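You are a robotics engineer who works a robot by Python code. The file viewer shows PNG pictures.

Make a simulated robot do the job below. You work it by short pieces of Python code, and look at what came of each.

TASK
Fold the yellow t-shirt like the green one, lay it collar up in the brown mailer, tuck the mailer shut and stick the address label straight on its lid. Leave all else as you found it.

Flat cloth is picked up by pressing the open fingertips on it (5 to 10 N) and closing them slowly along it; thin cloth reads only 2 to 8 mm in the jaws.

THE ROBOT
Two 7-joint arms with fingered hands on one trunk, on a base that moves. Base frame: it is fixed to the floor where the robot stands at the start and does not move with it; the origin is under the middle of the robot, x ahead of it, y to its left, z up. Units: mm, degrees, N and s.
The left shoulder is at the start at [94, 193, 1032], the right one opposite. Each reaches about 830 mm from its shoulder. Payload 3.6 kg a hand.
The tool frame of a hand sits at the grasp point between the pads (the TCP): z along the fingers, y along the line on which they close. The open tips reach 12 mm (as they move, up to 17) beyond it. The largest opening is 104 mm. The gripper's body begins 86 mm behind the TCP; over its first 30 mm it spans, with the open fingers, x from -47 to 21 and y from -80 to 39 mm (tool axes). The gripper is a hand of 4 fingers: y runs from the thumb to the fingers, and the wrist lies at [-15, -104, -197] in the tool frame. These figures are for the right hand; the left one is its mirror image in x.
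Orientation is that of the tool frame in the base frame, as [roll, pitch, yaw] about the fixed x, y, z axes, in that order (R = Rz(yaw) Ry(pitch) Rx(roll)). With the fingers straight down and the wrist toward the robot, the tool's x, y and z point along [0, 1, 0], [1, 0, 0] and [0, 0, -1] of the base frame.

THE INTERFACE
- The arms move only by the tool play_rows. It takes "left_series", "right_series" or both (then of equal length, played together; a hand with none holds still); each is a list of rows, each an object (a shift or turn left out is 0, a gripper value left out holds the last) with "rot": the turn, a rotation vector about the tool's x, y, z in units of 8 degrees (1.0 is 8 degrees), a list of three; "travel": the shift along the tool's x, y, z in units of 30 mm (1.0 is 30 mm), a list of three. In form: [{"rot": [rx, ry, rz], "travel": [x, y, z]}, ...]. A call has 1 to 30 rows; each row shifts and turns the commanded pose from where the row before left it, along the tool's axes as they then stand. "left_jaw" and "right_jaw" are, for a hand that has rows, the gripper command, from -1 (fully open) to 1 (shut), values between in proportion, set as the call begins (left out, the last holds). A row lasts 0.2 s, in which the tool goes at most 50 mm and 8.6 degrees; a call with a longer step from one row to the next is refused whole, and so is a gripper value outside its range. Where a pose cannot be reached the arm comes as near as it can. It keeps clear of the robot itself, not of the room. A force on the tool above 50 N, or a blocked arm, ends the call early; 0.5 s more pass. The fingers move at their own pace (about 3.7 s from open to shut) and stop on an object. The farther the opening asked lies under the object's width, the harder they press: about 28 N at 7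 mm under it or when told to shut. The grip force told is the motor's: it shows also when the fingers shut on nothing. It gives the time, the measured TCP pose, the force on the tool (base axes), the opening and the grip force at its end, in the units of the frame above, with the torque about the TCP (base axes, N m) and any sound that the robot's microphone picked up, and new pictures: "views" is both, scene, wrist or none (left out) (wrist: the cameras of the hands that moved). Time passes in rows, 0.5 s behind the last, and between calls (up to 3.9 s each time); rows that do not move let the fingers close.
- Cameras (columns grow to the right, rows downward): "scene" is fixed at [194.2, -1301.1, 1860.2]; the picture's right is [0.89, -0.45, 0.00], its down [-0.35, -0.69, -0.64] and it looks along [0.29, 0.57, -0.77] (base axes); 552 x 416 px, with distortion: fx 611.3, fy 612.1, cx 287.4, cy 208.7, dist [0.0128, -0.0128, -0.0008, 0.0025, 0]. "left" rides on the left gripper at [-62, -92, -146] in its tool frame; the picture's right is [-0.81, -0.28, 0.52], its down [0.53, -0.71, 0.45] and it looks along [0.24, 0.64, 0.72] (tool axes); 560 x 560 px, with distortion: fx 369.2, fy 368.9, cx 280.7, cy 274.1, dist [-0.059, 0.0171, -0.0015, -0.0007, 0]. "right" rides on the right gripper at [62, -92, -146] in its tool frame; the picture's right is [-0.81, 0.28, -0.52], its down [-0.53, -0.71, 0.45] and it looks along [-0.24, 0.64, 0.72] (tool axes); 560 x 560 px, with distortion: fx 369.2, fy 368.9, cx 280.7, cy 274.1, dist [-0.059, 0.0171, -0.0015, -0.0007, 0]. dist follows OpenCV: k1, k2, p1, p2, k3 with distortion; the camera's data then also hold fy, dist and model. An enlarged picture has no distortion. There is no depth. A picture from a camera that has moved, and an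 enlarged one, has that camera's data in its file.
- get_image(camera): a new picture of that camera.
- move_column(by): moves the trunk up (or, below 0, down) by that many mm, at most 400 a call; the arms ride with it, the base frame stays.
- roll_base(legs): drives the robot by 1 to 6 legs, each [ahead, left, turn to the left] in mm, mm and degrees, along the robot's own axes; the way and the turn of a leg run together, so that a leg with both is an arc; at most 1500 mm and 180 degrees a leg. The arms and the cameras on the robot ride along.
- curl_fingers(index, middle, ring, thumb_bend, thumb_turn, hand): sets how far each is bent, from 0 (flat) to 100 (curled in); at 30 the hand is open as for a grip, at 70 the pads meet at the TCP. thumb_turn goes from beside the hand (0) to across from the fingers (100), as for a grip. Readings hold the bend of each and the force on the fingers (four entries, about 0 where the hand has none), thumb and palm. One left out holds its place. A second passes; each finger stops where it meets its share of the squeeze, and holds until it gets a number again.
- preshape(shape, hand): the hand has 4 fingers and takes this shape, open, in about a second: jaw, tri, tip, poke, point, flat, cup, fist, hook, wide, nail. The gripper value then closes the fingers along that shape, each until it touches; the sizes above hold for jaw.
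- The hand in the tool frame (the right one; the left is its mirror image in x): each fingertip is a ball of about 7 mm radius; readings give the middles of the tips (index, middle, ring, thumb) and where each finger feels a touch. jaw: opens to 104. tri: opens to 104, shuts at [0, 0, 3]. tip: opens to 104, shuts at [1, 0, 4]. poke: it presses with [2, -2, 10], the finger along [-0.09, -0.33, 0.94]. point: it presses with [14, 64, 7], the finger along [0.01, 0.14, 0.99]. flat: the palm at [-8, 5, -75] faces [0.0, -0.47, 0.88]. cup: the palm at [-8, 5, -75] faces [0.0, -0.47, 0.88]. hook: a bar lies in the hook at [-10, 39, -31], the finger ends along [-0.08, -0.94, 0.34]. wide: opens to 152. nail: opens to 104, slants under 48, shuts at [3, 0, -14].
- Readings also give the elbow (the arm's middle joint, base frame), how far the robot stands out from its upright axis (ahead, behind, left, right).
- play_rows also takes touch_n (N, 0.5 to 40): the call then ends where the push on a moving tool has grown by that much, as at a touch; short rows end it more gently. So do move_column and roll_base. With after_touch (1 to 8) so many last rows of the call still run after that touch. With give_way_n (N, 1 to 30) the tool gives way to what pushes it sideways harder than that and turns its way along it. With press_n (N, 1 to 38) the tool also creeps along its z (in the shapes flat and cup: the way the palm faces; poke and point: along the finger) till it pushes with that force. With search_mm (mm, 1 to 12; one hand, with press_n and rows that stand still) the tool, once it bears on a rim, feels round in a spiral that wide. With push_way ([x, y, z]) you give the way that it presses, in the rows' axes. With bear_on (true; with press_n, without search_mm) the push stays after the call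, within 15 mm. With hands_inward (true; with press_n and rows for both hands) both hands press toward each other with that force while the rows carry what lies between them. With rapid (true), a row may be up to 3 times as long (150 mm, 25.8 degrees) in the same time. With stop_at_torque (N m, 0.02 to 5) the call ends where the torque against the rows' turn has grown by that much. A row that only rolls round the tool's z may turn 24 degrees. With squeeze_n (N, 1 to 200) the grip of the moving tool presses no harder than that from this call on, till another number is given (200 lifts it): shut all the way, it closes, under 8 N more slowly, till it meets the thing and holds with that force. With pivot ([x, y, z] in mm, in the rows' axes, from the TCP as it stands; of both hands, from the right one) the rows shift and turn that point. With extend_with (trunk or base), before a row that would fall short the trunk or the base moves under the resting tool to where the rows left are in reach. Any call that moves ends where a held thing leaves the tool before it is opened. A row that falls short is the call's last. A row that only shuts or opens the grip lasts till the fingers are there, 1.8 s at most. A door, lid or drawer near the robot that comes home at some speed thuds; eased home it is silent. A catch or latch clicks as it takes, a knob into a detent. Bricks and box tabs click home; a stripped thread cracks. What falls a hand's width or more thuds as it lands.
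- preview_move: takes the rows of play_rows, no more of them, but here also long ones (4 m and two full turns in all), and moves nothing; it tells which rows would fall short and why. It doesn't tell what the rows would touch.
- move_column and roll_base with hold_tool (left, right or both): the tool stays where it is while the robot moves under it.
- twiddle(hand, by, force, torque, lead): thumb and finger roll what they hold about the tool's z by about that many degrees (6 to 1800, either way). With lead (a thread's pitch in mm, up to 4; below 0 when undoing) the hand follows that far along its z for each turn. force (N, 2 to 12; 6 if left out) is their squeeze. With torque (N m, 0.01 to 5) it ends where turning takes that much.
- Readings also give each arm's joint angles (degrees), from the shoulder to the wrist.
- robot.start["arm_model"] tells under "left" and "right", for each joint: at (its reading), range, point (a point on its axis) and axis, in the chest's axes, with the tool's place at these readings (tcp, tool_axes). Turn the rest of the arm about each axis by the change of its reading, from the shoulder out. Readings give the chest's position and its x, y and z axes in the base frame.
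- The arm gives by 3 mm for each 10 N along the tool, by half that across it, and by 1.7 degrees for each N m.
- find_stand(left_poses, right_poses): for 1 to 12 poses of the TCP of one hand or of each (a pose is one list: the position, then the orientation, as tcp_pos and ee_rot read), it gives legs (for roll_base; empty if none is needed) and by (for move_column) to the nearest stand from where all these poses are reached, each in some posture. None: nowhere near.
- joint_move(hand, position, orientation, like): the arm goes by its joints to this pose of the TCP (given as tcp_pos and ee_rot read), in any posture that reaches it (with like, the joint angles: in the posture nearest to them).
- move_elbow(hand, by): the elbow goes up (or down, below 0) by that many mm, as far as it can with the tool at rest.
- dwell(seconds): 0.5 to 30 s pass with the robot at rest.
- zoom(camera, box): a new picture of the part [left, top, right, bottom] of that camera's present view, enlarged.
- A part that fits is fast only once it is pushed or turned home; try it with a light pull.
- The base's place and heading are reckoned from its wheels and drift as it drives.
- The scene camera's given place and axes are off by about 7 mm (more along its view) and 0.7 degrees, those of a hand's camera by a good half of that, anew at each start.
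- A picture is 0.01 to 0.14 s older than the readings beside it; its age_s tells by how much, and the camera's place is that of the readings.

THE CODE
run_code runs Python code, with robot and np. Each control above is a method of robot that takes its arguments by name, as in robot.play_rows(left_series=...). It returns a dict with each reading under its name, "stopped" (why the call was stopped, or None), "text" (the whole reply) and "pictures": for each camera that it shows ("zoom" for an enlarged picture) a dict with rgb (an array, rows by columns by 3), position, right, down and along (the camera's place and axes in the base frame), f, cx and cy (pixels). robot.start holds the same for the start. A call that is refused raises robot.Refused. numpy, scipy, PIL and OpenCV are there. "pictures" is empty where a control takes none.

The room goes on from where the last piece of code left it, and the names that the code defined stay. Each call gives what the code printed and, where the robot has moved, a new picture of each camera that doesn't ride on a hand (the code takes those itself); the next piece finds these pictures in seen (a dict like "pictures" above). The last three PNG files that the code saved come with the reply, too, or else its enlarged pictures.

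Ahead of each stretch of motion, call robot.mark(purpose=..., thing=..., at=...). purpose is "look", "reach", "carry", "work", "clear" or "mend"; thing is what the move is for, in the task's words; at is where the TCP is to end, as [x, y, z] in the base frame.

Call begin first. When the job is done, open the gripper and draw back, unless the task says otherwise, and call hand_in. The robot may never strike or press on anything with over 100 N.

Request:
begin()

```text
The code runs in /workdir/runs/start0.
time: 0.0
left_tcp_pos: [460.1, -92.4, 1003.2]
left_ee_rot: [-180.0, 0.1, 90.1]
left_force: [0.0, 0.0, 0.0]
left_torque: [0.0, 0.0, 0.0]
left_opening: 103.8
left_gripper_force: 0.1
left_shape: jaw
left_bend: [30.0, 30.0, 30.0, 30.0, 97.0]
left_finger forces: [0.0, 0.0, 0.0, 0.0, 0.0, 0.0]
left_fingertips: [[-6.6, 58.4, 3.0], [11.5, 59.1, 4.3], [28.9, 59.9, 0.1], [0.4, -59.0, 1.7]]
left_joint angles: [151.2, 8.4, -82.1, 105.0, 79.9, -98.8, 95.1]
left_elbow: [376.0, 209.0, 1167.0]
right_tcp_pos: [279.6, -395.9, 980.0]
right_ee_rot: [-180.0, 0.0, 90.0]
right_force: [0.0, 0.0, 0.0]
right_torque: [0.0, 0.0, 0.0]
right_opening: 103.8
right_gripper_force: 0.1
right_shape: jaw
right_bend: [30.0, 30.0, 30.0, 30.0, 97.0]
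right_finger forces: [0.1, 0.0, 0.0, 0.1, 0.1, 0.0]
right_fingertips: [[5.6, 57.6, 2.7], [-11.1, 59.4, 4.6], [-28.0, 58.9, -0.5], [0.9, -58.8, 2.2]]
right_joint angles: [-11.0, 62.6, 102.2, 137.1, 101.0, -103.6, 20.7]
right_elbow: [3.0, -483.0, 956.0]
trunk travel left (down, up): [-259.0, 277.0]
robot x, y, heading: [-1.1, 0.6, 0.1]
stands out: [540.0, 290.0, 270.0, 550.0]
chest position: [78.0, 0.0, 1043.5]
chest axes: [[0.8061, 0.0, -0.5918], [0.0, 1.0, 0.0], [0.5918, 0.0, 0.8061]]
at 0 s; pictures: scene
```

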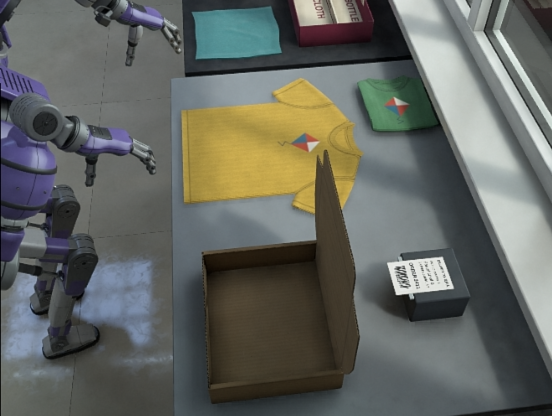

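```python
import json
from PIL import Image
s=robot.start
print(s.keys())
print(json.dumps(s['arm_model']))
for k,v in s['pictures'].items():
    print(k,{a:b for a,b in v.items() if a!='rgb'})
def save(p,name):
    Image.fromarray(np.asarray(p['rgb']).astype(np.uint8)).save(name)
z1=robot.zoom(camera='scene',box=[170,60,380,230])['pictures']['zoom'];save(z1,'z1.png')
z2=robot.zoom(camera='scene',box=[340,55,460,145])['pictures']['zoom'];save(z2,'z2.png')
z3=robot.zoom(camera='scene',box=[170,140,400,416])['pictures']['zoom'];save(z3,'z3.png')
print({a:b for a,b in z1.items() if a!='rgb'}, z1['rgb'].shape)
```

```text
dict_keys(['stopped', 'text', 'time', 'left_tcp_pos', 'left_ee_rot', 'left_force', 'left_torque', 'left_opening', 'left_gripper_force', 'left_shape', 'left_bend', 'left_finger forces', 'left_fingertips', 'left_joint angles', 'left_elbow', 'right_tcp_pos', 'right_ee_rot', 'right_force', 'right_torque', 'right_opening', 'right_gripper_force', 'right_shape', 'right_bend', 'right_finger forces', 'right_fingertips', 'right_joint angles', 'right_elbow', 'trunk travel left (down, up)', 'robot x, y, heading', 'stands out', 'chest position', 'chest axes', 'pictures', 'arm_model'])
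{"left": {"at": [151.16, 8.37, -82.14, 104.99, 79.87, -98.83, 95.1], "range": [[-66.0, 170.0], [-23.0, 147.0], [-147.0, 147.0], [2.0, 144.0], [-164.0, 164.0], [-115.0, 115.0], [-172.0, 172.0]], "point": [[20.0, 124.6, 0.0], [20.0, 192.6, 0.0], [64.7, 206.2, 81.1], [167.4, 209.4, 276.0], [164.6, 115.4, 298.3], [130.9, -77.4, 290.8], [183.6, -77.4, 275.0]], "axis": [[0.0, -1.0, 0.0], [-0.876, 0.0, 0.4823], [-0.4772, -0.1455, -0.8667], [0.8774, -0.1354, -0.4604], [0.172, 0.9843, 0.0385], [-0.2867, 0.0874, -0.954], [-0.9577, 0.0001, 0.2878]], "slides": [false, false, false, false, false, false, false], "tcp": [331.8, -92.4, 193.6], "tool_axes": [[-0.0003, 1.0, -0.0015], [0.8062, 0.0011, 0.5917], [0.5917, -0.001, -0.8062]]}, "right": {"at": [-10.98, 62.6, 102.16, 137.09, 101.03, -103.64, 20.7], "range": [[-66.0, 170.0], [-23.0, 147.0], [-147.0, 147.0], [2.0, 144.0], [-164.0, 164.0], [-115.0, 115.0], [-172.0, 172.0]], "point": [[20.0, -124.6, 0.0], [20.0, -192.6, 0.0], [11.8, -275.7, -42.3], [-8.6, -482.7, -115.0], [-7.9, -478.3, -18.4], [-0.8, -410.9, 165.4], [51.9, -410.9, 149.5]], "axis": [[0.0, -1.0, 0.0], [-0.9817, 0.0, 0.1905], [-0.0877, -0.8878, -0.4518], [-0.9953, 0.0969, 0.0027], [0.0361, 0.3438, 0.9383], [0.102, -0.9353, 0.3388], [0.9576, 0.0001, -0.2882]], "slides": [false, false, false, false, false, false, false], "tcp": [200.1, -395.9, 68.1], "tool_axes": [[-0.0002, 1.0, -0.0004], [0.8064, 0.0004, 0.5913], [0.5913, -0.0002, -0.8064]]}}
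scene {'position': array([  194.2, -1301.1,  1860.2]), 'right': array([ 0.8932, -0.4496,  0.    ]), 'down': array([-0.3461, -0.6876, -0.6383]), 'along': array([ 0.287 ,  0.5702, -0.7698]), 'f': 611.3, 'cx': 287.4, 'cy': 208.7, 'fy': 612.1, 'dist': array([ 0.0128, -0.0128, -0.0008,  0.0025,  0.    ]), 'model': 'radial', 'age_s': 0.04}
right {'position': array([ 187.5, -334.4, 1126.9]), 'right': array([ 0.2762, -0.8108,  0.5161]), 'down': array([-0.7129, -0.533 , -0.4557]), 'along': array([ 0.6446, -0.2421, -0.7252]), 'f': 369.2, 'cx': 280.7, 'cy': 274.1, 'fy': 368.9, 'dist': array([-0.059 ,  0.0171, -0.0015, -0.0007,  0.    ]), 'model': 'radial', 'age_s': 0.029}
left {'position': array([ 367.9, -154.8, 1149.3]), 'right': array([-0.2735, -0.8107, -0.5177]), 'down': array([-0.7142,  0.5316, -0.4551]), 'along': array([ 0.6442,  0.2453, -0.7244]), 'f': 369.2, 'cx': 280.7, 'cy': 274.1, 'fy': 368.9, 'dist': array([-0.059 ,  0.0171, -0.0015, -0.0007,  0.    ]), 'model': 'radial', 'age_s': 0.021}
{'position': array([  194.2, -1301.1,  1860.2]), 'right': array([ 0.8932, -0.4496,  0.    ]), 'down': array([-0.3461, -0.6876, -0.6383]), 'along': array([ 0.287 ,  0.5702, -0.7698]), 'f': 1503.1, 'cx': 306.6, 'cy': 364.6, 'age_s': 0.04} (417, 552, 3)
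at 0 s; pictures: z1.png, z2.png, z3.png
```

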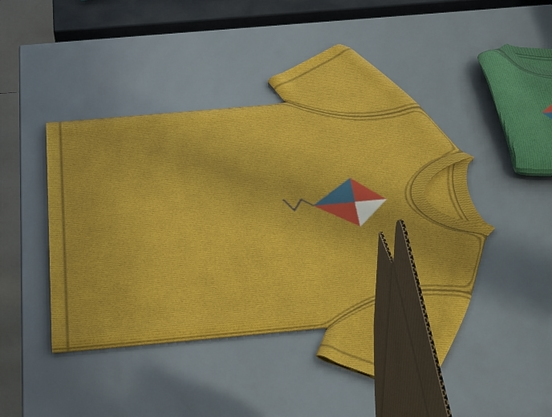

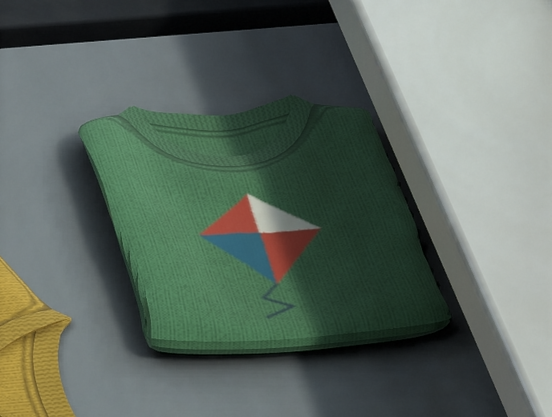

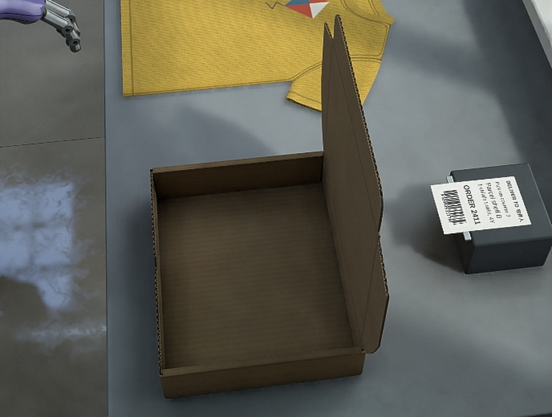

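```python
L=robot.get_image(camera='left')['pictures']['left'];R_=robot.get_image(camera='right')['pictures']['right']
im=np.hstack([L['rgb'],R_['rgb']]);Image.fromarray(im.astype(np.uint8)).save('hands.png')
z4=robot.zoom(camera='scene',box=[375,235,485,330])['pictures']['zoom'];save(z4,'z4.png')
z5=robot.zoom(camera='scene',box=[290,140,390,260])['pictures']['zoom']
z6=robot.zoom(camera='scene',box=[290,270,390,410])['pictures']['zoom']
print(z5['rgb'].shape,z6['rgb'].shape)
Image.fromarray(np.hstack([z5['rgb'],z6['rgb']]).astype(np.uint8)).save('z5.png')
```

```text
(417, 552, 3) (417, 552, 3)
at 0 s; pictures: hands.png, z4.png, z5.png
```

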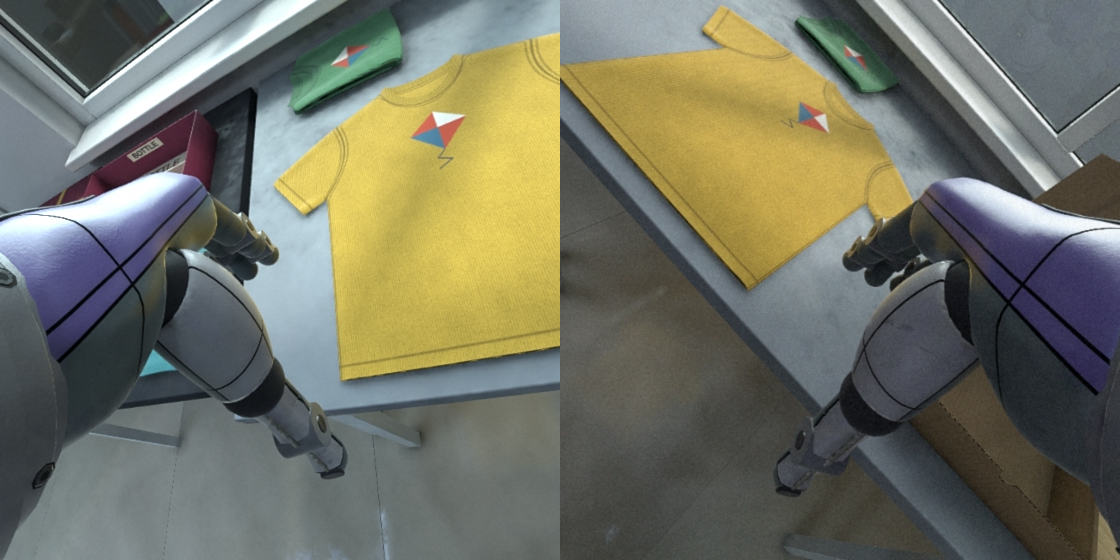

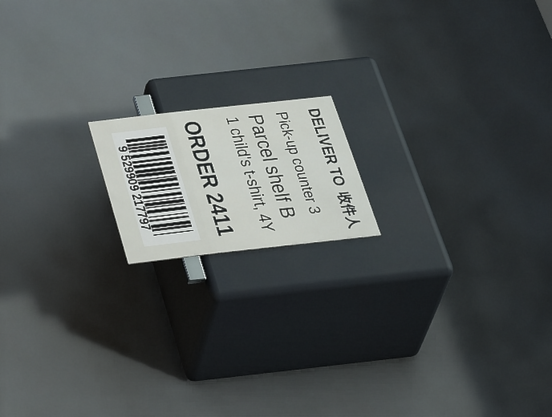

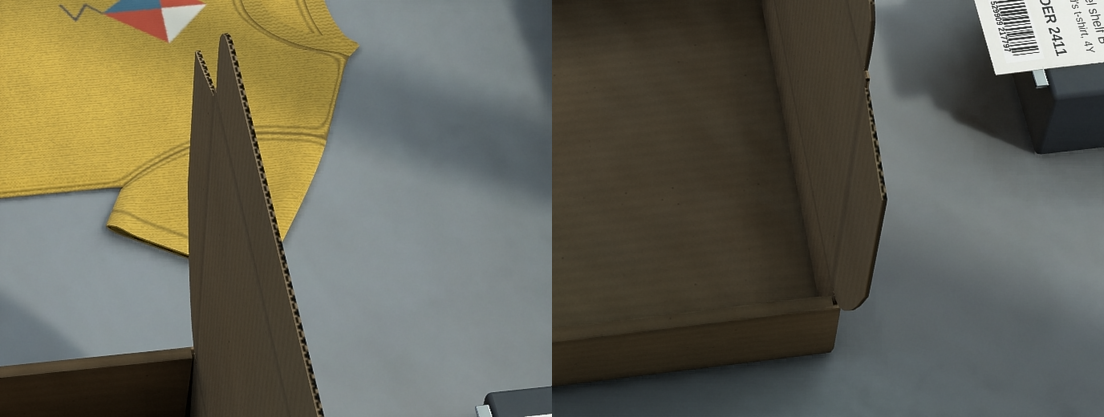

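```python
import cv2
from scipy.spatial.transform import Rotation as Rot
np.set_printoptions(precision=1,suppress=True)
def KK(p): return np.array([[p['f'],0,p['cx']],[0,p.get('fy',p['f']),p['cy']],[0,0,1.]])
def RR(p): return np.array([p['right'],p['down'],p['along']])
def ray(p,u,v):
    d=p.get('dist')
    if d is not None:
        x,y=cv2.undistortPoints(np.array([[[u,v]]],float),KK(p),np.array(d,float))[0,0]
    else: x,y=(u-p['cx'])/p['f'],(v-p['cy'])/p.get('fy',p['f'])
    r=RR(p).T@np.array([x,y,1.]);return np.array(p['position'],float),r/np.linalg.norm(r)
def onz(p,u,v,z):
    o,r=ray(p,u,v);return o+r*(z-o[2])/r[2]
def proj(p,X):
    X=np.atleast_2d(np.array(X,float));c=(X-p['position'])@RR(p).T
    d=p.get('dist'); d=np.zeros(5) if d is None else np.array(d,float)
    return cv2.projectPoints(c,np.zeros(3),np.zeros(3),KK(p),d)[0][:,0]
def tri(*obs):
    A=np.zeros((3,3));b=np.zeros(3);rs=[]
    for p,u,v in obs:
        o,r=ray(p,u,v);M=np.eye(3)-np.outer(r,r);A+=M;b+=M@o;rs.append((o,M))
    X=np.linalg.solve(A,b);return X,np.array([np.linalg.norm(M@(X-o)) for o,M in rs])
S0=s['pictures']['scene']
print('hem left',tri((z1,46,123),(L,342,380)))
print('hem right',tri((z1,52,352),(R_,750-560,290)))
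print('kite top',tri((z1,387,199),(L,466,115),(R_,829-560,117)))
print('kite bot',tri((z1,315,205),(L,443,148),(R_,797-560,122)))
print('kite L',tri((z1,350,178),(L,411,135),(R_,801-560,101)))
print('kite R',tri((z1,361,226),(L,464,116)))
print('armpit L',tri((z1,286,103),(L,327,202),(R_,722-560,47)))
print('sleeve L1',tri((z1,269,84),(L,305,215),(R_,703-560,32)))
print('sleeve L2',tri((z1,342,44),(L,274,183),(R_,723-560,6)))
print('armpit R',tri((z1,326,327),(R_,866-560,205)))
def ortho(p,z,x0,x1,y0,y1,sc=1.0):
    # top-down: up = +x, left = +y
    xs=np.arange(x1,x0,-1/sc);ys=np.arange(y1,y0,-1/sc)
    X,Y=np.meshgrid(xs,ys,indexing='ij')
    P=np.stack([X.ravel(),Y.ravel(),np.full(X.size,z)],1)
    uv=proj(p,P).astype(np.float32)
    c=(P-p['position'])@np.array(p['along']); uv[c<=0]=-1
    im=cv2.remap(np.asarray(p['rgb']).astype(np.uint8),uv[:,0].reshape(X.shape),uv[:,1].reshape(X.shape),cv2.INTER_LINEAR)
    return im
zl=robot.zoom(camera='left',box=[260,0,460,200])['pictures']['zoom'];save(zl,'zl.png')
zr=robot.zoom(camera='right',box=[210,0,360,150])['pictures']['zoom'];save(zr,'zr.png')
zr2=robot.zoom(camera='right',box=[330,300,560,560])['pictures']['zoom'];save(zr2,'zr2.png')
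```

```text
hem left (array([513.9, -51.1, 767.3]), array([11.9, 11.9]))
hem right (array([ 400. , -364.4,  770.7]), array([9.4, 9.4]))
kite top (array([ 763. , -338.5,  783.6]), array([ 7.3, 13.7, 14.5]))
kite bot (array([ 716. , -295.1,  774.6]), array([14.7,  9.6,  6.5]))
kite L (array([ 764.8, -279.1,  779.7]), array([15.2,  9.9,  6.3]))
kite R (array([ 744.2, -346.1,  771.3]), array([11.6, 11.6]))
armpit L (array([ 757.8, -135.4,  774.9]), array([14.5,  7.5,  8.3]))
sleeve L1 (array([ 754.3, -101.1,  779. ]), array([15.6,  9.7,  6.8]))
sleeve L2 (array([855.2, -80.4, 782.9]), array([14.4,  9.2,  6.5]))
armpit R (array([ 644.8, -453.1,  771.5]), array([8.2, 8.2]))
at 0 s; pictures: zl.png, zr.png, zr2.png
```

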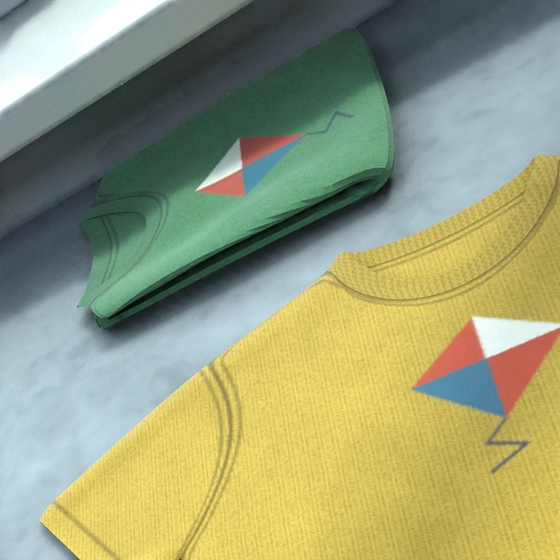

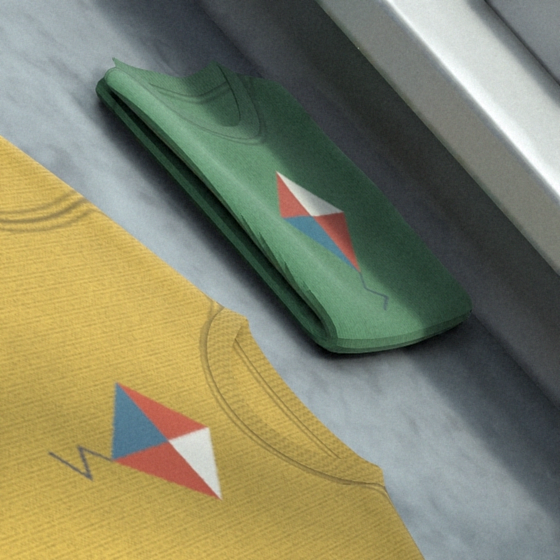

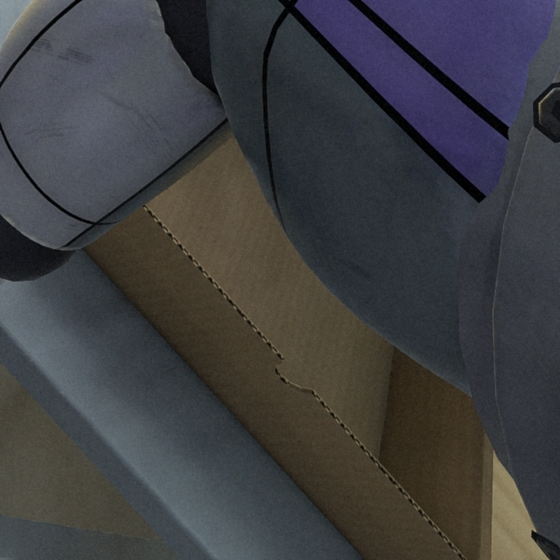

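```python
a=ortho(S0,772,100,1150,-1150,150,0.8)
Image.fromarray(a).save('o1.png')
b=np.hstack([ortho(L,772,300,1100,-600,50,0.9),ortho(R_,772,300,1100,-600,50,0.9)])
Image.fromarray(b).save('o2.png')
zz=robot.zoom(camera='scene',box=[90,0,200,200])['pictures']['zoom'];save(zz,'zz.png')
```

```text
at 0 s; pictures: o1.png, o2.png, zz.png
```

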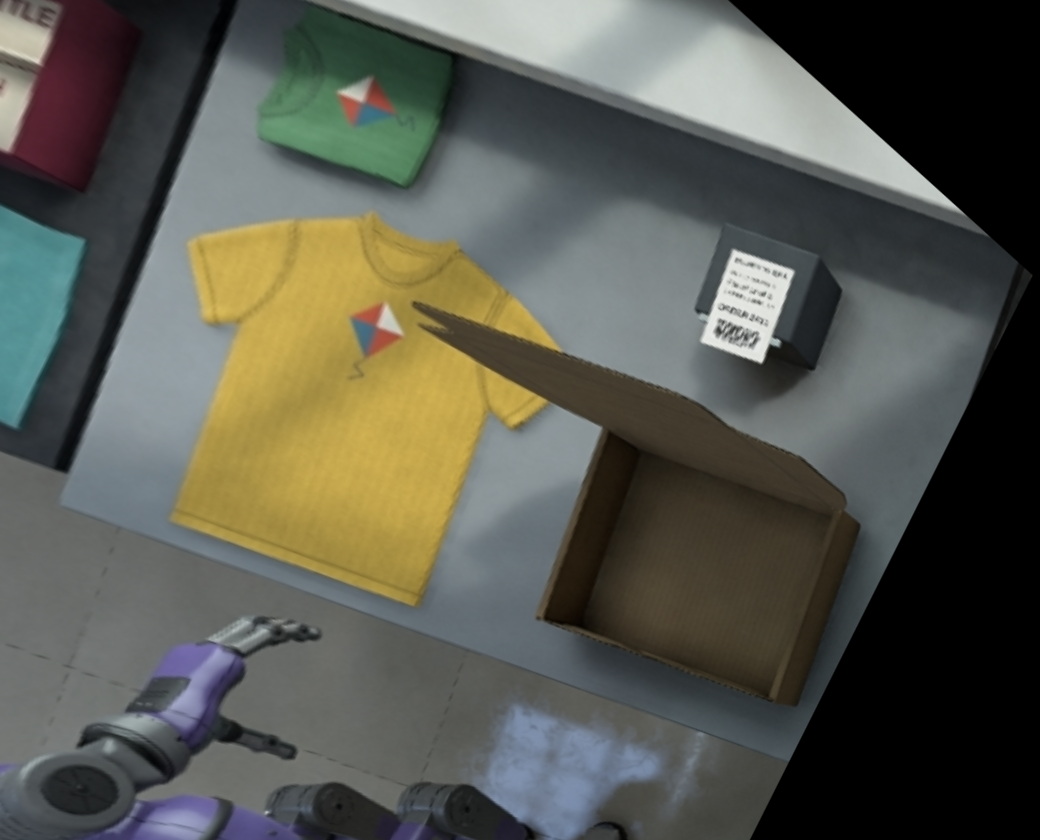

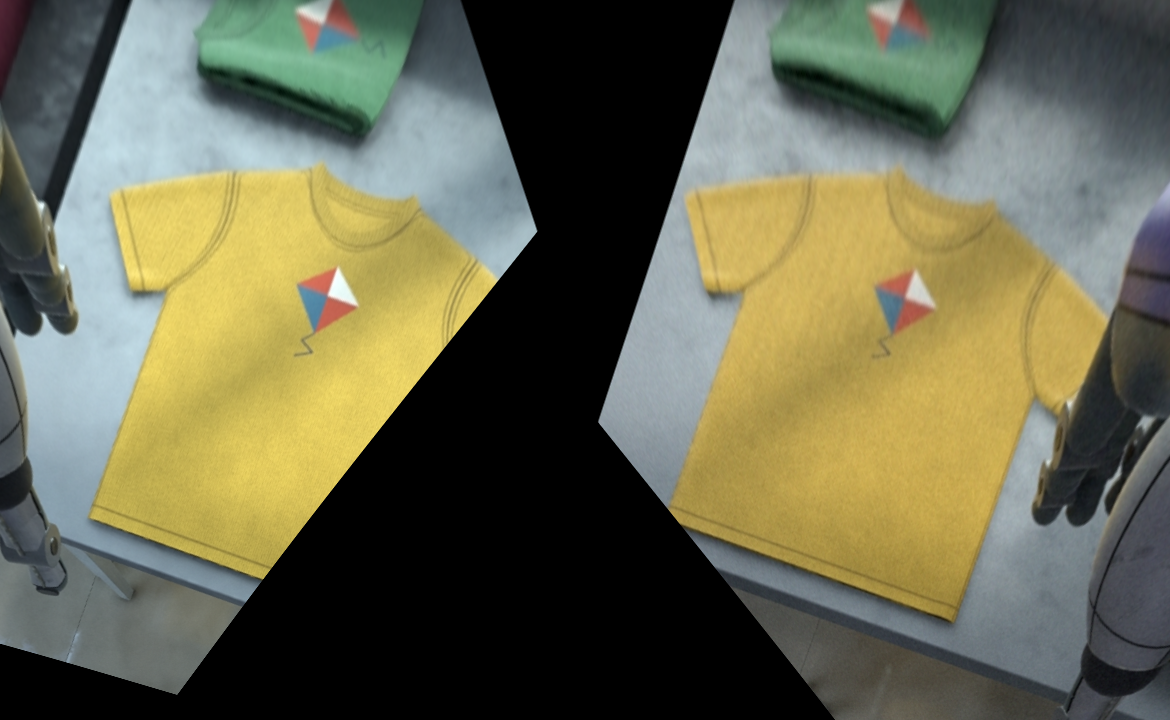

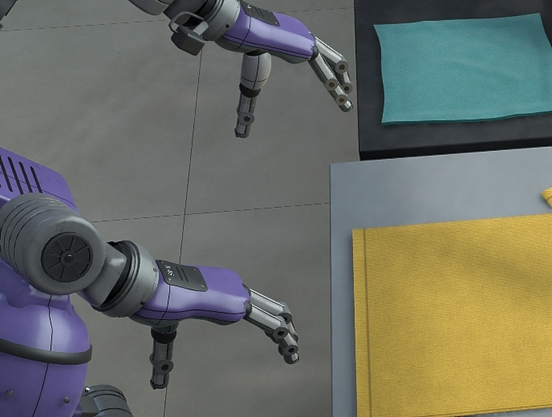

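```python
def Z(cam,box): return robot.zoom(camera=cam,box=box)['pictures']['zoom']
def tile(ps,name,cols=2):
    ims=[np.asarray(p['rgb'] if isinstance(p,dict) else p).astype(np.uint8) for p in ps]
    h=max(i.shape[0] for i in ims);w=max(i.shape[1] for i in ims)
    rows=(len(ims)+cols-1)//cols
    out=np.zeros((h*rows,w*cols,3),np.uint8)
    for k,i in enumerate(ims):
        out[(k//cols)*h:(k//cols)*h+i.shape[0],(k%cols)*w:(k%cols)*w+i.shape[1]]=i
    Image.fromarray(out).save(name)
A1=Z('left',[275,45,355,125]);A2=Z('left',[340,5,420,85]);A3=Z('right',[225,5,295,75]);A4=Z('right',[275,40,345,110])
tile([A1,A2,A3,A4],'t1.png')
B1=Z('left',[265,150,345,230]);B2=Z('left',[330,330,410,410]);B3=Z('right',[150,235,230,315]);B4=Z('scene',[280,180,350,230])
tile([B1,B2,B3,B4],'t2.png')
```

```text
at 0 s; pictures: t1.png, t2.png
```

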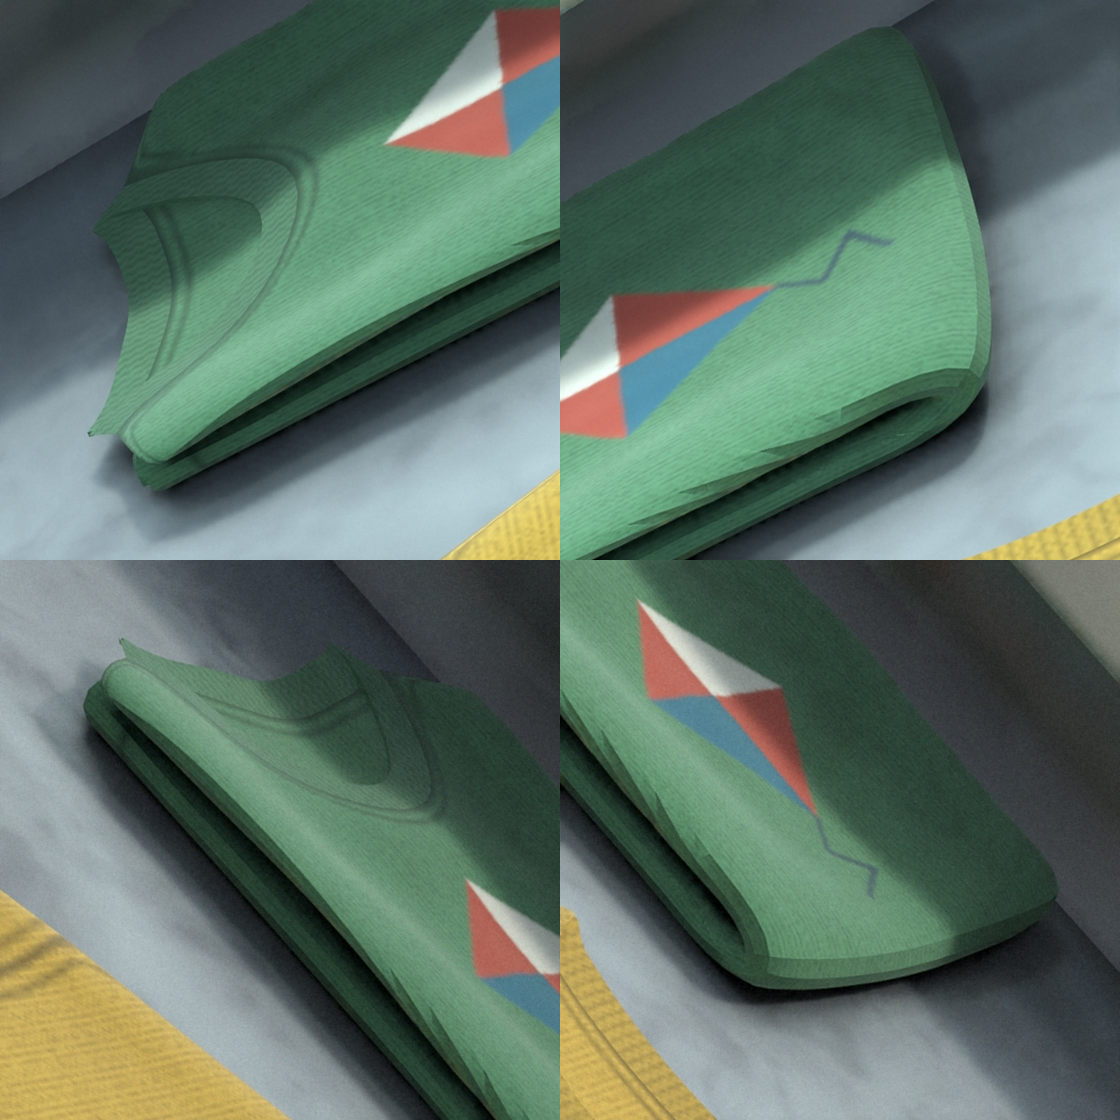

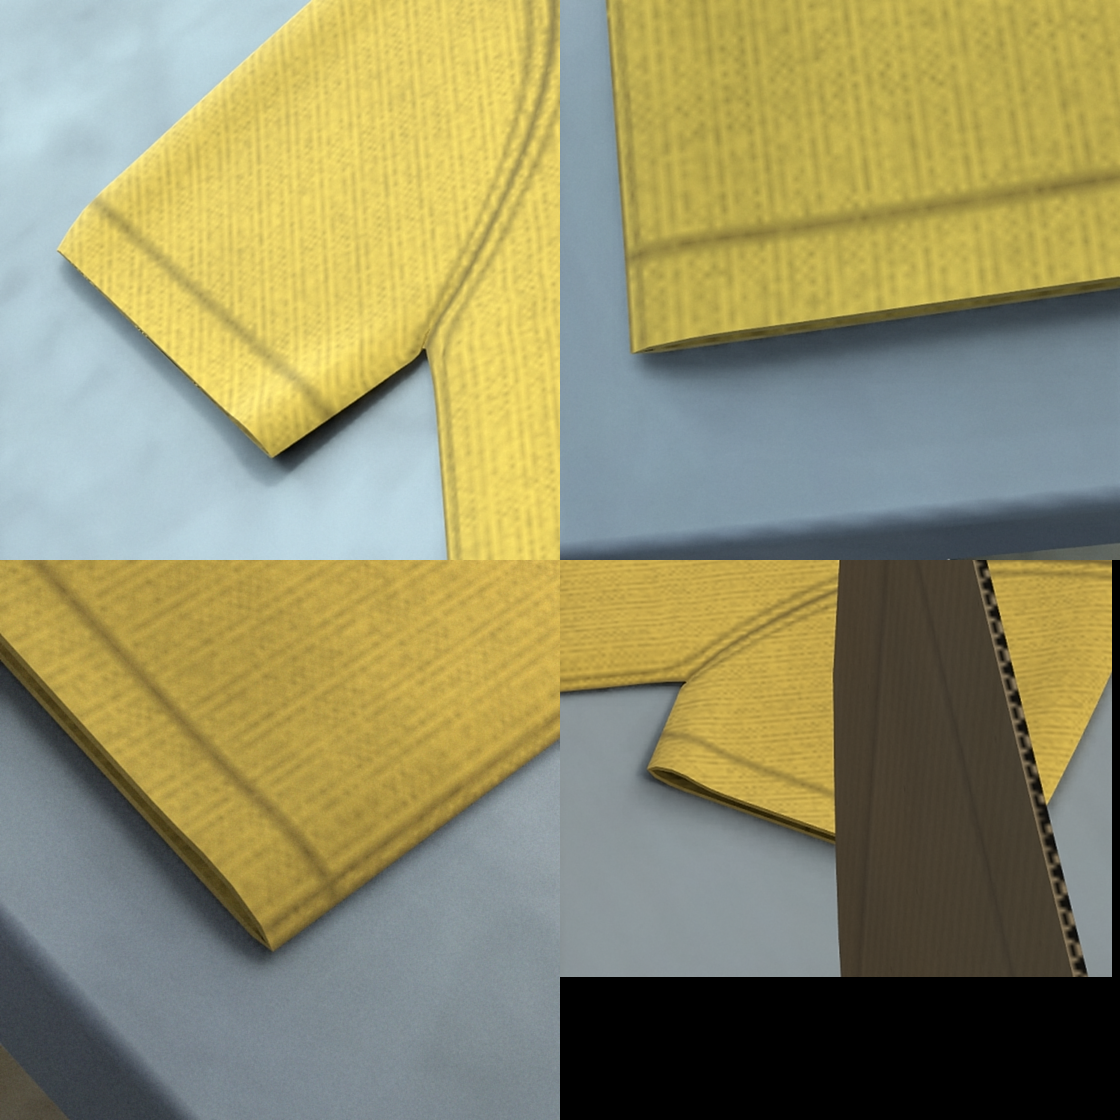

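```python
C1=Z('scene',[265,110,375,185]);C2=Z('left',[370,40,490,175]);C3=Z('right',[210,70,330,150]);C4=Z('scene',[350,65,450,140])
tile([C1,C2,C3,C4],'t1.png')
D1=Z('scene',[115,10,195,75]);D2=Z('scene',[75,130,165,195]);D3=Z('scene',[165,70,325,130]);D4=Z('right',[120,0,200,80])
tile([D1,D2,D3,D4],'t2.png')
def poseR(rot): return Rot.from_euler('xyz',rot,degrees=True).as_matrix()
for h,D in (('left',D1),('right',D2)):
    T=np.array(s[h+'_fingertips'])@poseR(s[h+'_ee_rot']).T+s[h+'_tcp_pos']
    print(T,proj(D,T))
```

```text
[[ 518.5  -98.9 1000.2]
 [ 519.2  -80.8  998.9]
 [ 519.9  -63.4 1003. ]
 [ 401.1  -92.1 1001.5]] [[443.7 210.6]
 [428.7 187. ]
 [412.8 152. ]
 [127.5 285.4]]
[[ 337.2 -390.3  977.3]
 [ 339.  -407.   975.4]
 [ 338.5 -423.9  980.5]
 [ 220.8 -395.   977.8]] [[451.6 152.2]
 [474.1 186.8]
 [486.7 209.6]
 [109.  276.3]]
at 0 s; pictures: t1.png, t2.png
```

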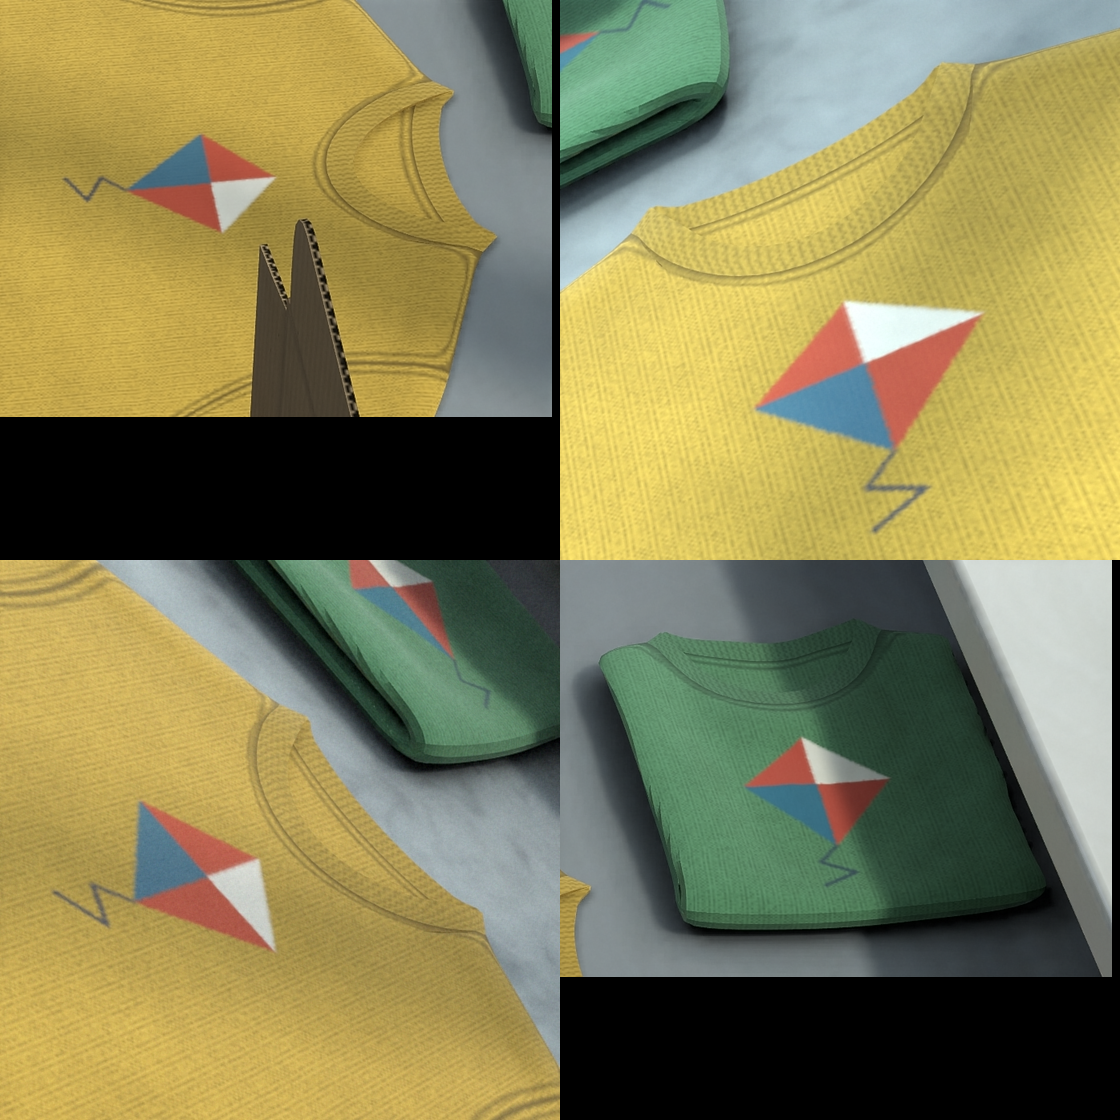

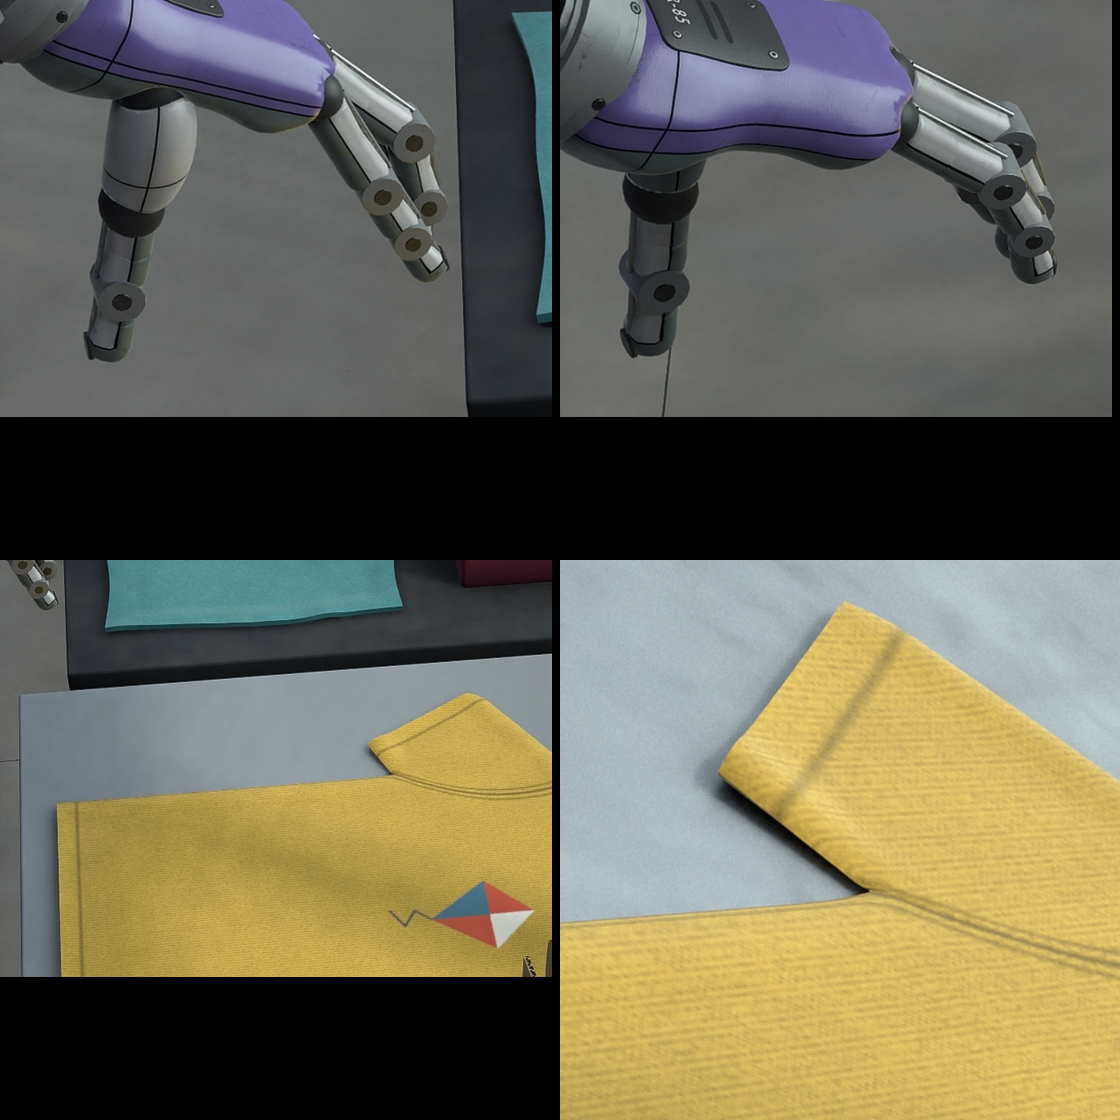

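```python
from scipy.optimize import least_squares
def tips(r,h): return np.array(r[h+'_fingertips'])@poseR(r[h+'_ee_rot']).T+r[h+'_tcp_pos']
CAL={'scene':np.zeros(6),'left':np.zeros(6),'right':np.zeros(6)}
def cor(p,cam,c=None):
    c=CAL[cam] if c is None else c
    R0=RR(p).T  # columns: cam axes
    q=dict(p);R1=R0@Rot.from_rotvec(np.radians(c[:3])).as_matrix()
    q['right'],q['down'],q['along']=R1.T;q['position']=np.array(p['position'])+R0@c[3:]
    return q
OBS={ # name: list of (cam,pic,u,v)
'ktop':[('scene',C1,276,177),('left',C2,846-560,301),('right',C3,259,858-560)],
'kbot':[('scene',C1,128,190),('left',C2,895-560,450),('right',C3,134,901-560)],
'kL':[('scene',C1,202,134),('left',C2,754-560,409),('right',C3,141,801-560)],
'kR':[('scene',C1,222,233),('left',C2,984-560,313),('right',C3,276,952-560)],
'kC':[('scene',C1,211,182),('left',C2,865-560,362),('right',C3,206,876-560)],
'tail':[('scene',C1,65,179),('left',C2,874-560,531),('right',C3,53,891-560)],
'colL':[('scene',C1,454,93),('left',C2,650-560,207),('right',C3,310,718-560)],
'colR':[('scene',C1,497,237),('left',C2,941-560,64),('right',C3,481,911-560)],
'hemL':[('scene',D3,57,803-560),('left',B2,632-560,352)],
'hemR':[('scene',z1,52,352),('right',B3,272,950-560)],
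'pitL':[('scene',D3,393,774-560),('left',B1,425,348),('right',D4,871-560,891-560)],
'slL1':[('scene',D3,368,747-560),('left',B1,273,458),('right',D4,719-560,772-560)],
'slL2':[('scene',D3,468,692-560),('left',B1,57,249),('right',D4,845-560,601-560)],
'gtop':[('scene',C4,802-560,737-560),('left',A1,385,145),('right',A4,638-560,599-560)],
'gC':[('scene',C4,818-560,783-560),('left',A1,502,86),('right',A4,717-560,695-560)],
'gbot':[('scene',C4,838-560,845-560),('left',A2,777-560,287),('right',A4,817-560,817-560)],
'gL':[('scene',C4,744-560,786-560),('left',A1,509,157),('right',A4,648-560,699-560)],
'gcolL':[('scene',C4,662-560,632-560),('left',A1,89,435),('right',A3,121,638-560)],
}
tl=tips(s,'left');tr=tips(s,'right')
FIX=[('scene',D1,110,343,tl[3]),('scene',D1,429,264,tl[0]),('scene',D2,650-560,336,tr[3]),('scene',D2,1033-560,264,tr[2])]
FLAT=['ktop','kbot','kL','kR','kC','tail']
def BA(verbose=True):
    names=list(OBS);X0=[tri(*[(cor(p,c),u,v) for c,p,u,v in OBS[n]])[0] for n in names]
    def f(x):
        cal={'scene':x[:6],'left':x[6:12],'right':x[12:18]};X=x[18:].reshape(-1,3);r=[]
        for c,(sa,sp) in (('scene',(0.5,6)),('left',(0.3,2.5)),('right',(0.3,2.5))):
            r+=list(cal[c][:3]/sa)+list(cal[c][3:]/sp)
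        for n,P in zip(names,X):
            for c,p,u,v in OBS[n]:
                q=cor(p,c,cal[c]);d=np.linalg.norm(P-q['position'])
                r+=list((proj(q,P)[0]-[u,v])/q['f']*d/0.7)
        for c,p,u,v,P in FIX:
            q=cor(p,c,cal[c]);d=np.linalg.norm(P-q['position'])
            r+=list((proj(q,P)[0]-[u,v])/q['f']*d/1.5)
        return np.array(r)
    x0=np.concatenate([CAL['scene'],CAL['left'],CAL['right'],np.ravel(X0)])
    o=least_squares(f,x0,loss='soft_l1',f_scale=2)
    x=o.x;CAL.update({'scene':x[:6],'left':x[6:12],'right':x[12:18]})
    PT=dict(zip(names,x[18:].reshape(-1,3)))
    if verbose:
        print({k:np.round(v,2).tolist() for k,v in CAL.items()},'rms',np.sqrt(np.mean(o.fun**2)),np.abs(o.fun).max())
        for n in names: print(n,PT[n])
    return PT
PT=BA()
E1=Z('left',[290,420,370,500]);E2=Z('left',[220,220,300,300]);E3=Z('right',[195,440,275,520]);E4=Z('right',[265,225,345,305])
ims=[]
for E,h in ((E1,'left'),(E2,'left'),(E3,'right'),(E4,'right')):
    im=np.ascontiguousarray(E['rgb']).astype(np.uint8)
    for P in tips(s,h):
        q=cor(E,h);u,v=proj(q,P)[0];d=np.dot(P-q['position'],q['along'])
        cv2.circle(im,(int(u),int(v)),int(7*q['f']/d),(255,0,0),1)
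        u,v=proj(E,P)[0];cv2.circle(im,(int(u),int(v)),int(7*q['f']/d),(0,255,0),1)
    ims.append(im)
tile(ims,'t1.png')
```

```text
{'scene': [0.53, 0.17, 0.22, 0.62, -5.88, 2.39], 'left': [-0.17, -0.01, 0.07, -0.17, 2.3, -3.3], 'right': [-0.03, 0.11, 0.04, 0.24, -1.45, 2.46]} rms 0.40753745469350994 1.3599181099785418
ktop [ 787.6 -319.6  781.5]
kbot [ 716.1 -294.   781.3]
kL [ 769.3 -274.5  781.3]
kR [ 744.3 -342.6  781.3]
kC [ 756.3 -308.2  781.6]
tail [ 691.6 -272.2  781.7]
colL [ 903.4 -303.5  779.1]
colR [ 867.2 -404.6  778.7]
hemL [515.  -49.  784.5]
hemR [ 403.3 -360.1  782.9]
pitL [ 763.4 -133.3  781.1]
slL1 [760.2 -94.9 782.9]
slL2 [862.6 -71.6 783.1]
gtop [1043.4 -268.1  791.9]
gC [1032.3 -299.4  790.3]
gbot [1016.7 -340.2  789.1]
gL [ 998.  -286.6  792. ]
gcolL [1029.8 -161.8  786.7]
at 0 s; pictures: t1.png
```

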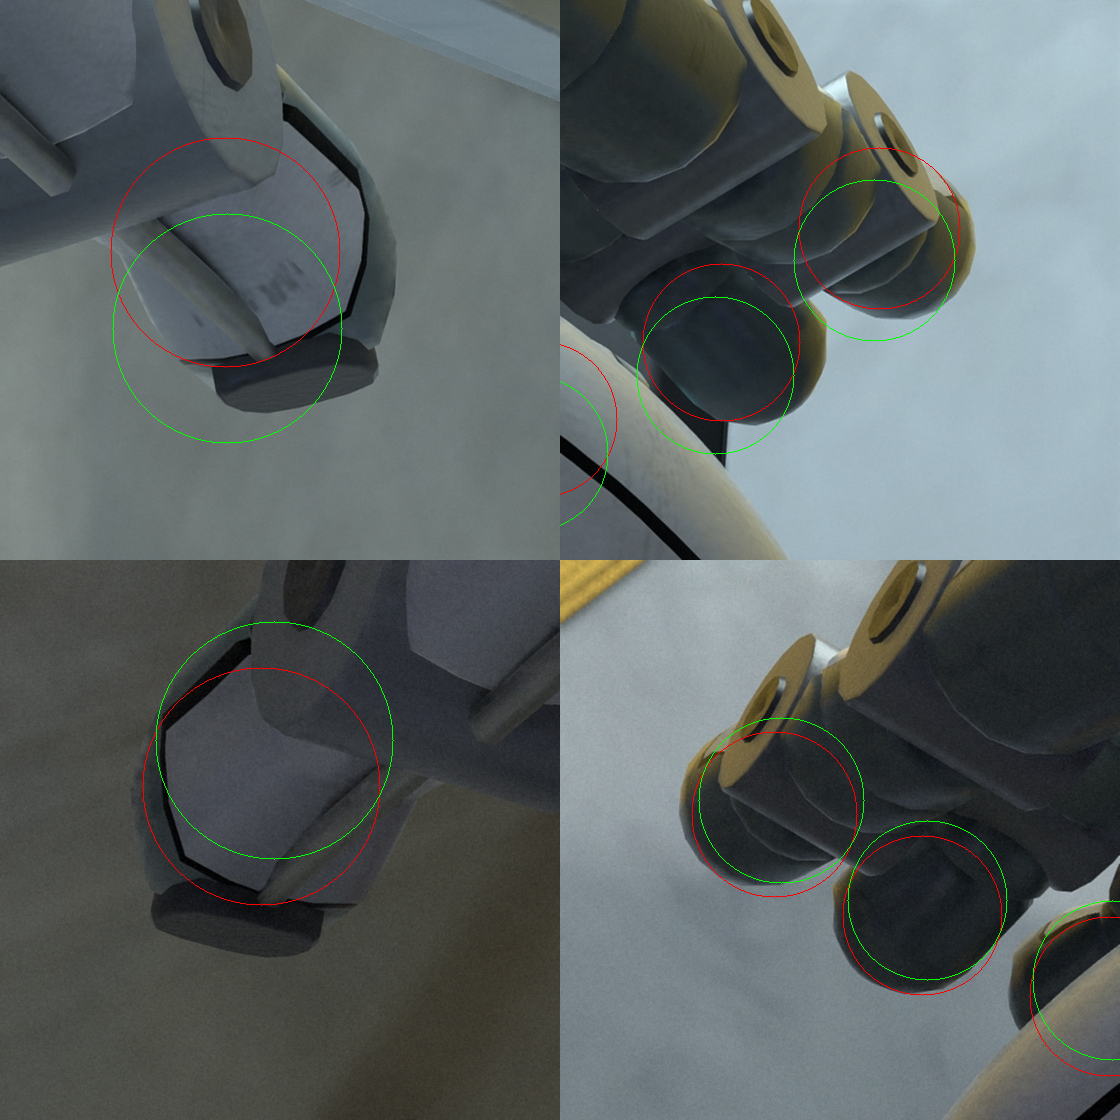

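```python
FIX+=[('left',E1,256,243,tl[3]),('left',E2,893-560,240,tl[0]),('left',E2,743-560,343,tl[1]),
      ('right',E3,255,788-560,tr[3]),('right',E4,762-560,803-560,tr[0]),('right',E4,915-560,911-560,tr[1])]
PT=BA()
Sc=cor(S0,'scene')
ZT=776
e1=onz(cor(D3,'scene'),21,695-560,ZT);e2=onz(Sc,174.5,414,ZT);print(e1,e2,np.degrees(np.arctan2(*(e1-e2)[[1,0]]))-90)
d=PT['hemL']-PT['hemR'];print(np.degrees(np.arctan2(d[1],d[0]))-90,np.linalg.norm(d))
d=PT['colL']-PT['colR'];print(np.degrees(np.arctan2(d[1],d[0]))-90,np.linalg.norm(d))
d=(PT['colL']+PT['colR']-PT['hemL']-PT['hemR'])/2;print(np.degrees(np.arctan2(d[1],d[0])),np.linalg.norm(d))
F1=Z('scene',[190,230,270,290]);F2=Z('scene',[195,355,275,415]);F3=Z('scene',[300,335,380,395]);F4=Z('scene',[290,215,370,275])
tile([F1,F2,F3,F4],'t1.png')
G1=Z('scene',[290,145,370,205]);G2=Z('scene',[310,265,390,325]);G3=Z('right',[440,120,560,260]);G4=Z('right',[460,440,560,560])
tile([G1,G2,G3,G4],'t2.png')
```

```text
{'scene': [0.57, 0.21, 0.19, -0.05, -4.9, 1.5], 'left': [-0.19, 0.02, 0.09, -1.51, 2.01, -4.27], 'right': [0.01, 0.09, 0.04, 0.77, -1.23, 2.01]} rms 0.4130336363499368 1.7089018276231105
ktop [ 788.3 -319.5  781.7]
kbot [ 716.8 -293.9  781.4]
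kL [ 770.  -274.3  781.4]
kR [ 744.9 -342.6  781.5]
kC [ 757.  -308.1  781.8]
tail [ 692.3 -272.1  781.8]
colL [ 904.3 -303.4  779.4]
colR [ 867.9 -404.6  779. ]
hemL [515.7 -47.7 783.6]
hemR [ 403.6 -360.3  782.9]
pitL [ 764.3 -132.8  781.2]
slL1 [761.1 -94.3 783. ]
slL2 [863.6 -70.9 783.2]
gtop [1044.4 -267.9  792.3]
gC [1033.3 -299.2  790.7]
gbot [1017.6 -340.1  789.5]
gL [ 998.9 -286.3  792.4]
gcolL [1030.8 -161.4  787.1]
[539.  101.3 776. ] [ 210.4 -819.1  776. ] -19.645109266162564
-19.722307392830615 332.0984729001195
-19.766153106319805 107.61474025679512
-19.383610198020953 452.0770537948244
at 0 s; pictures: t1.png, t2.png
```

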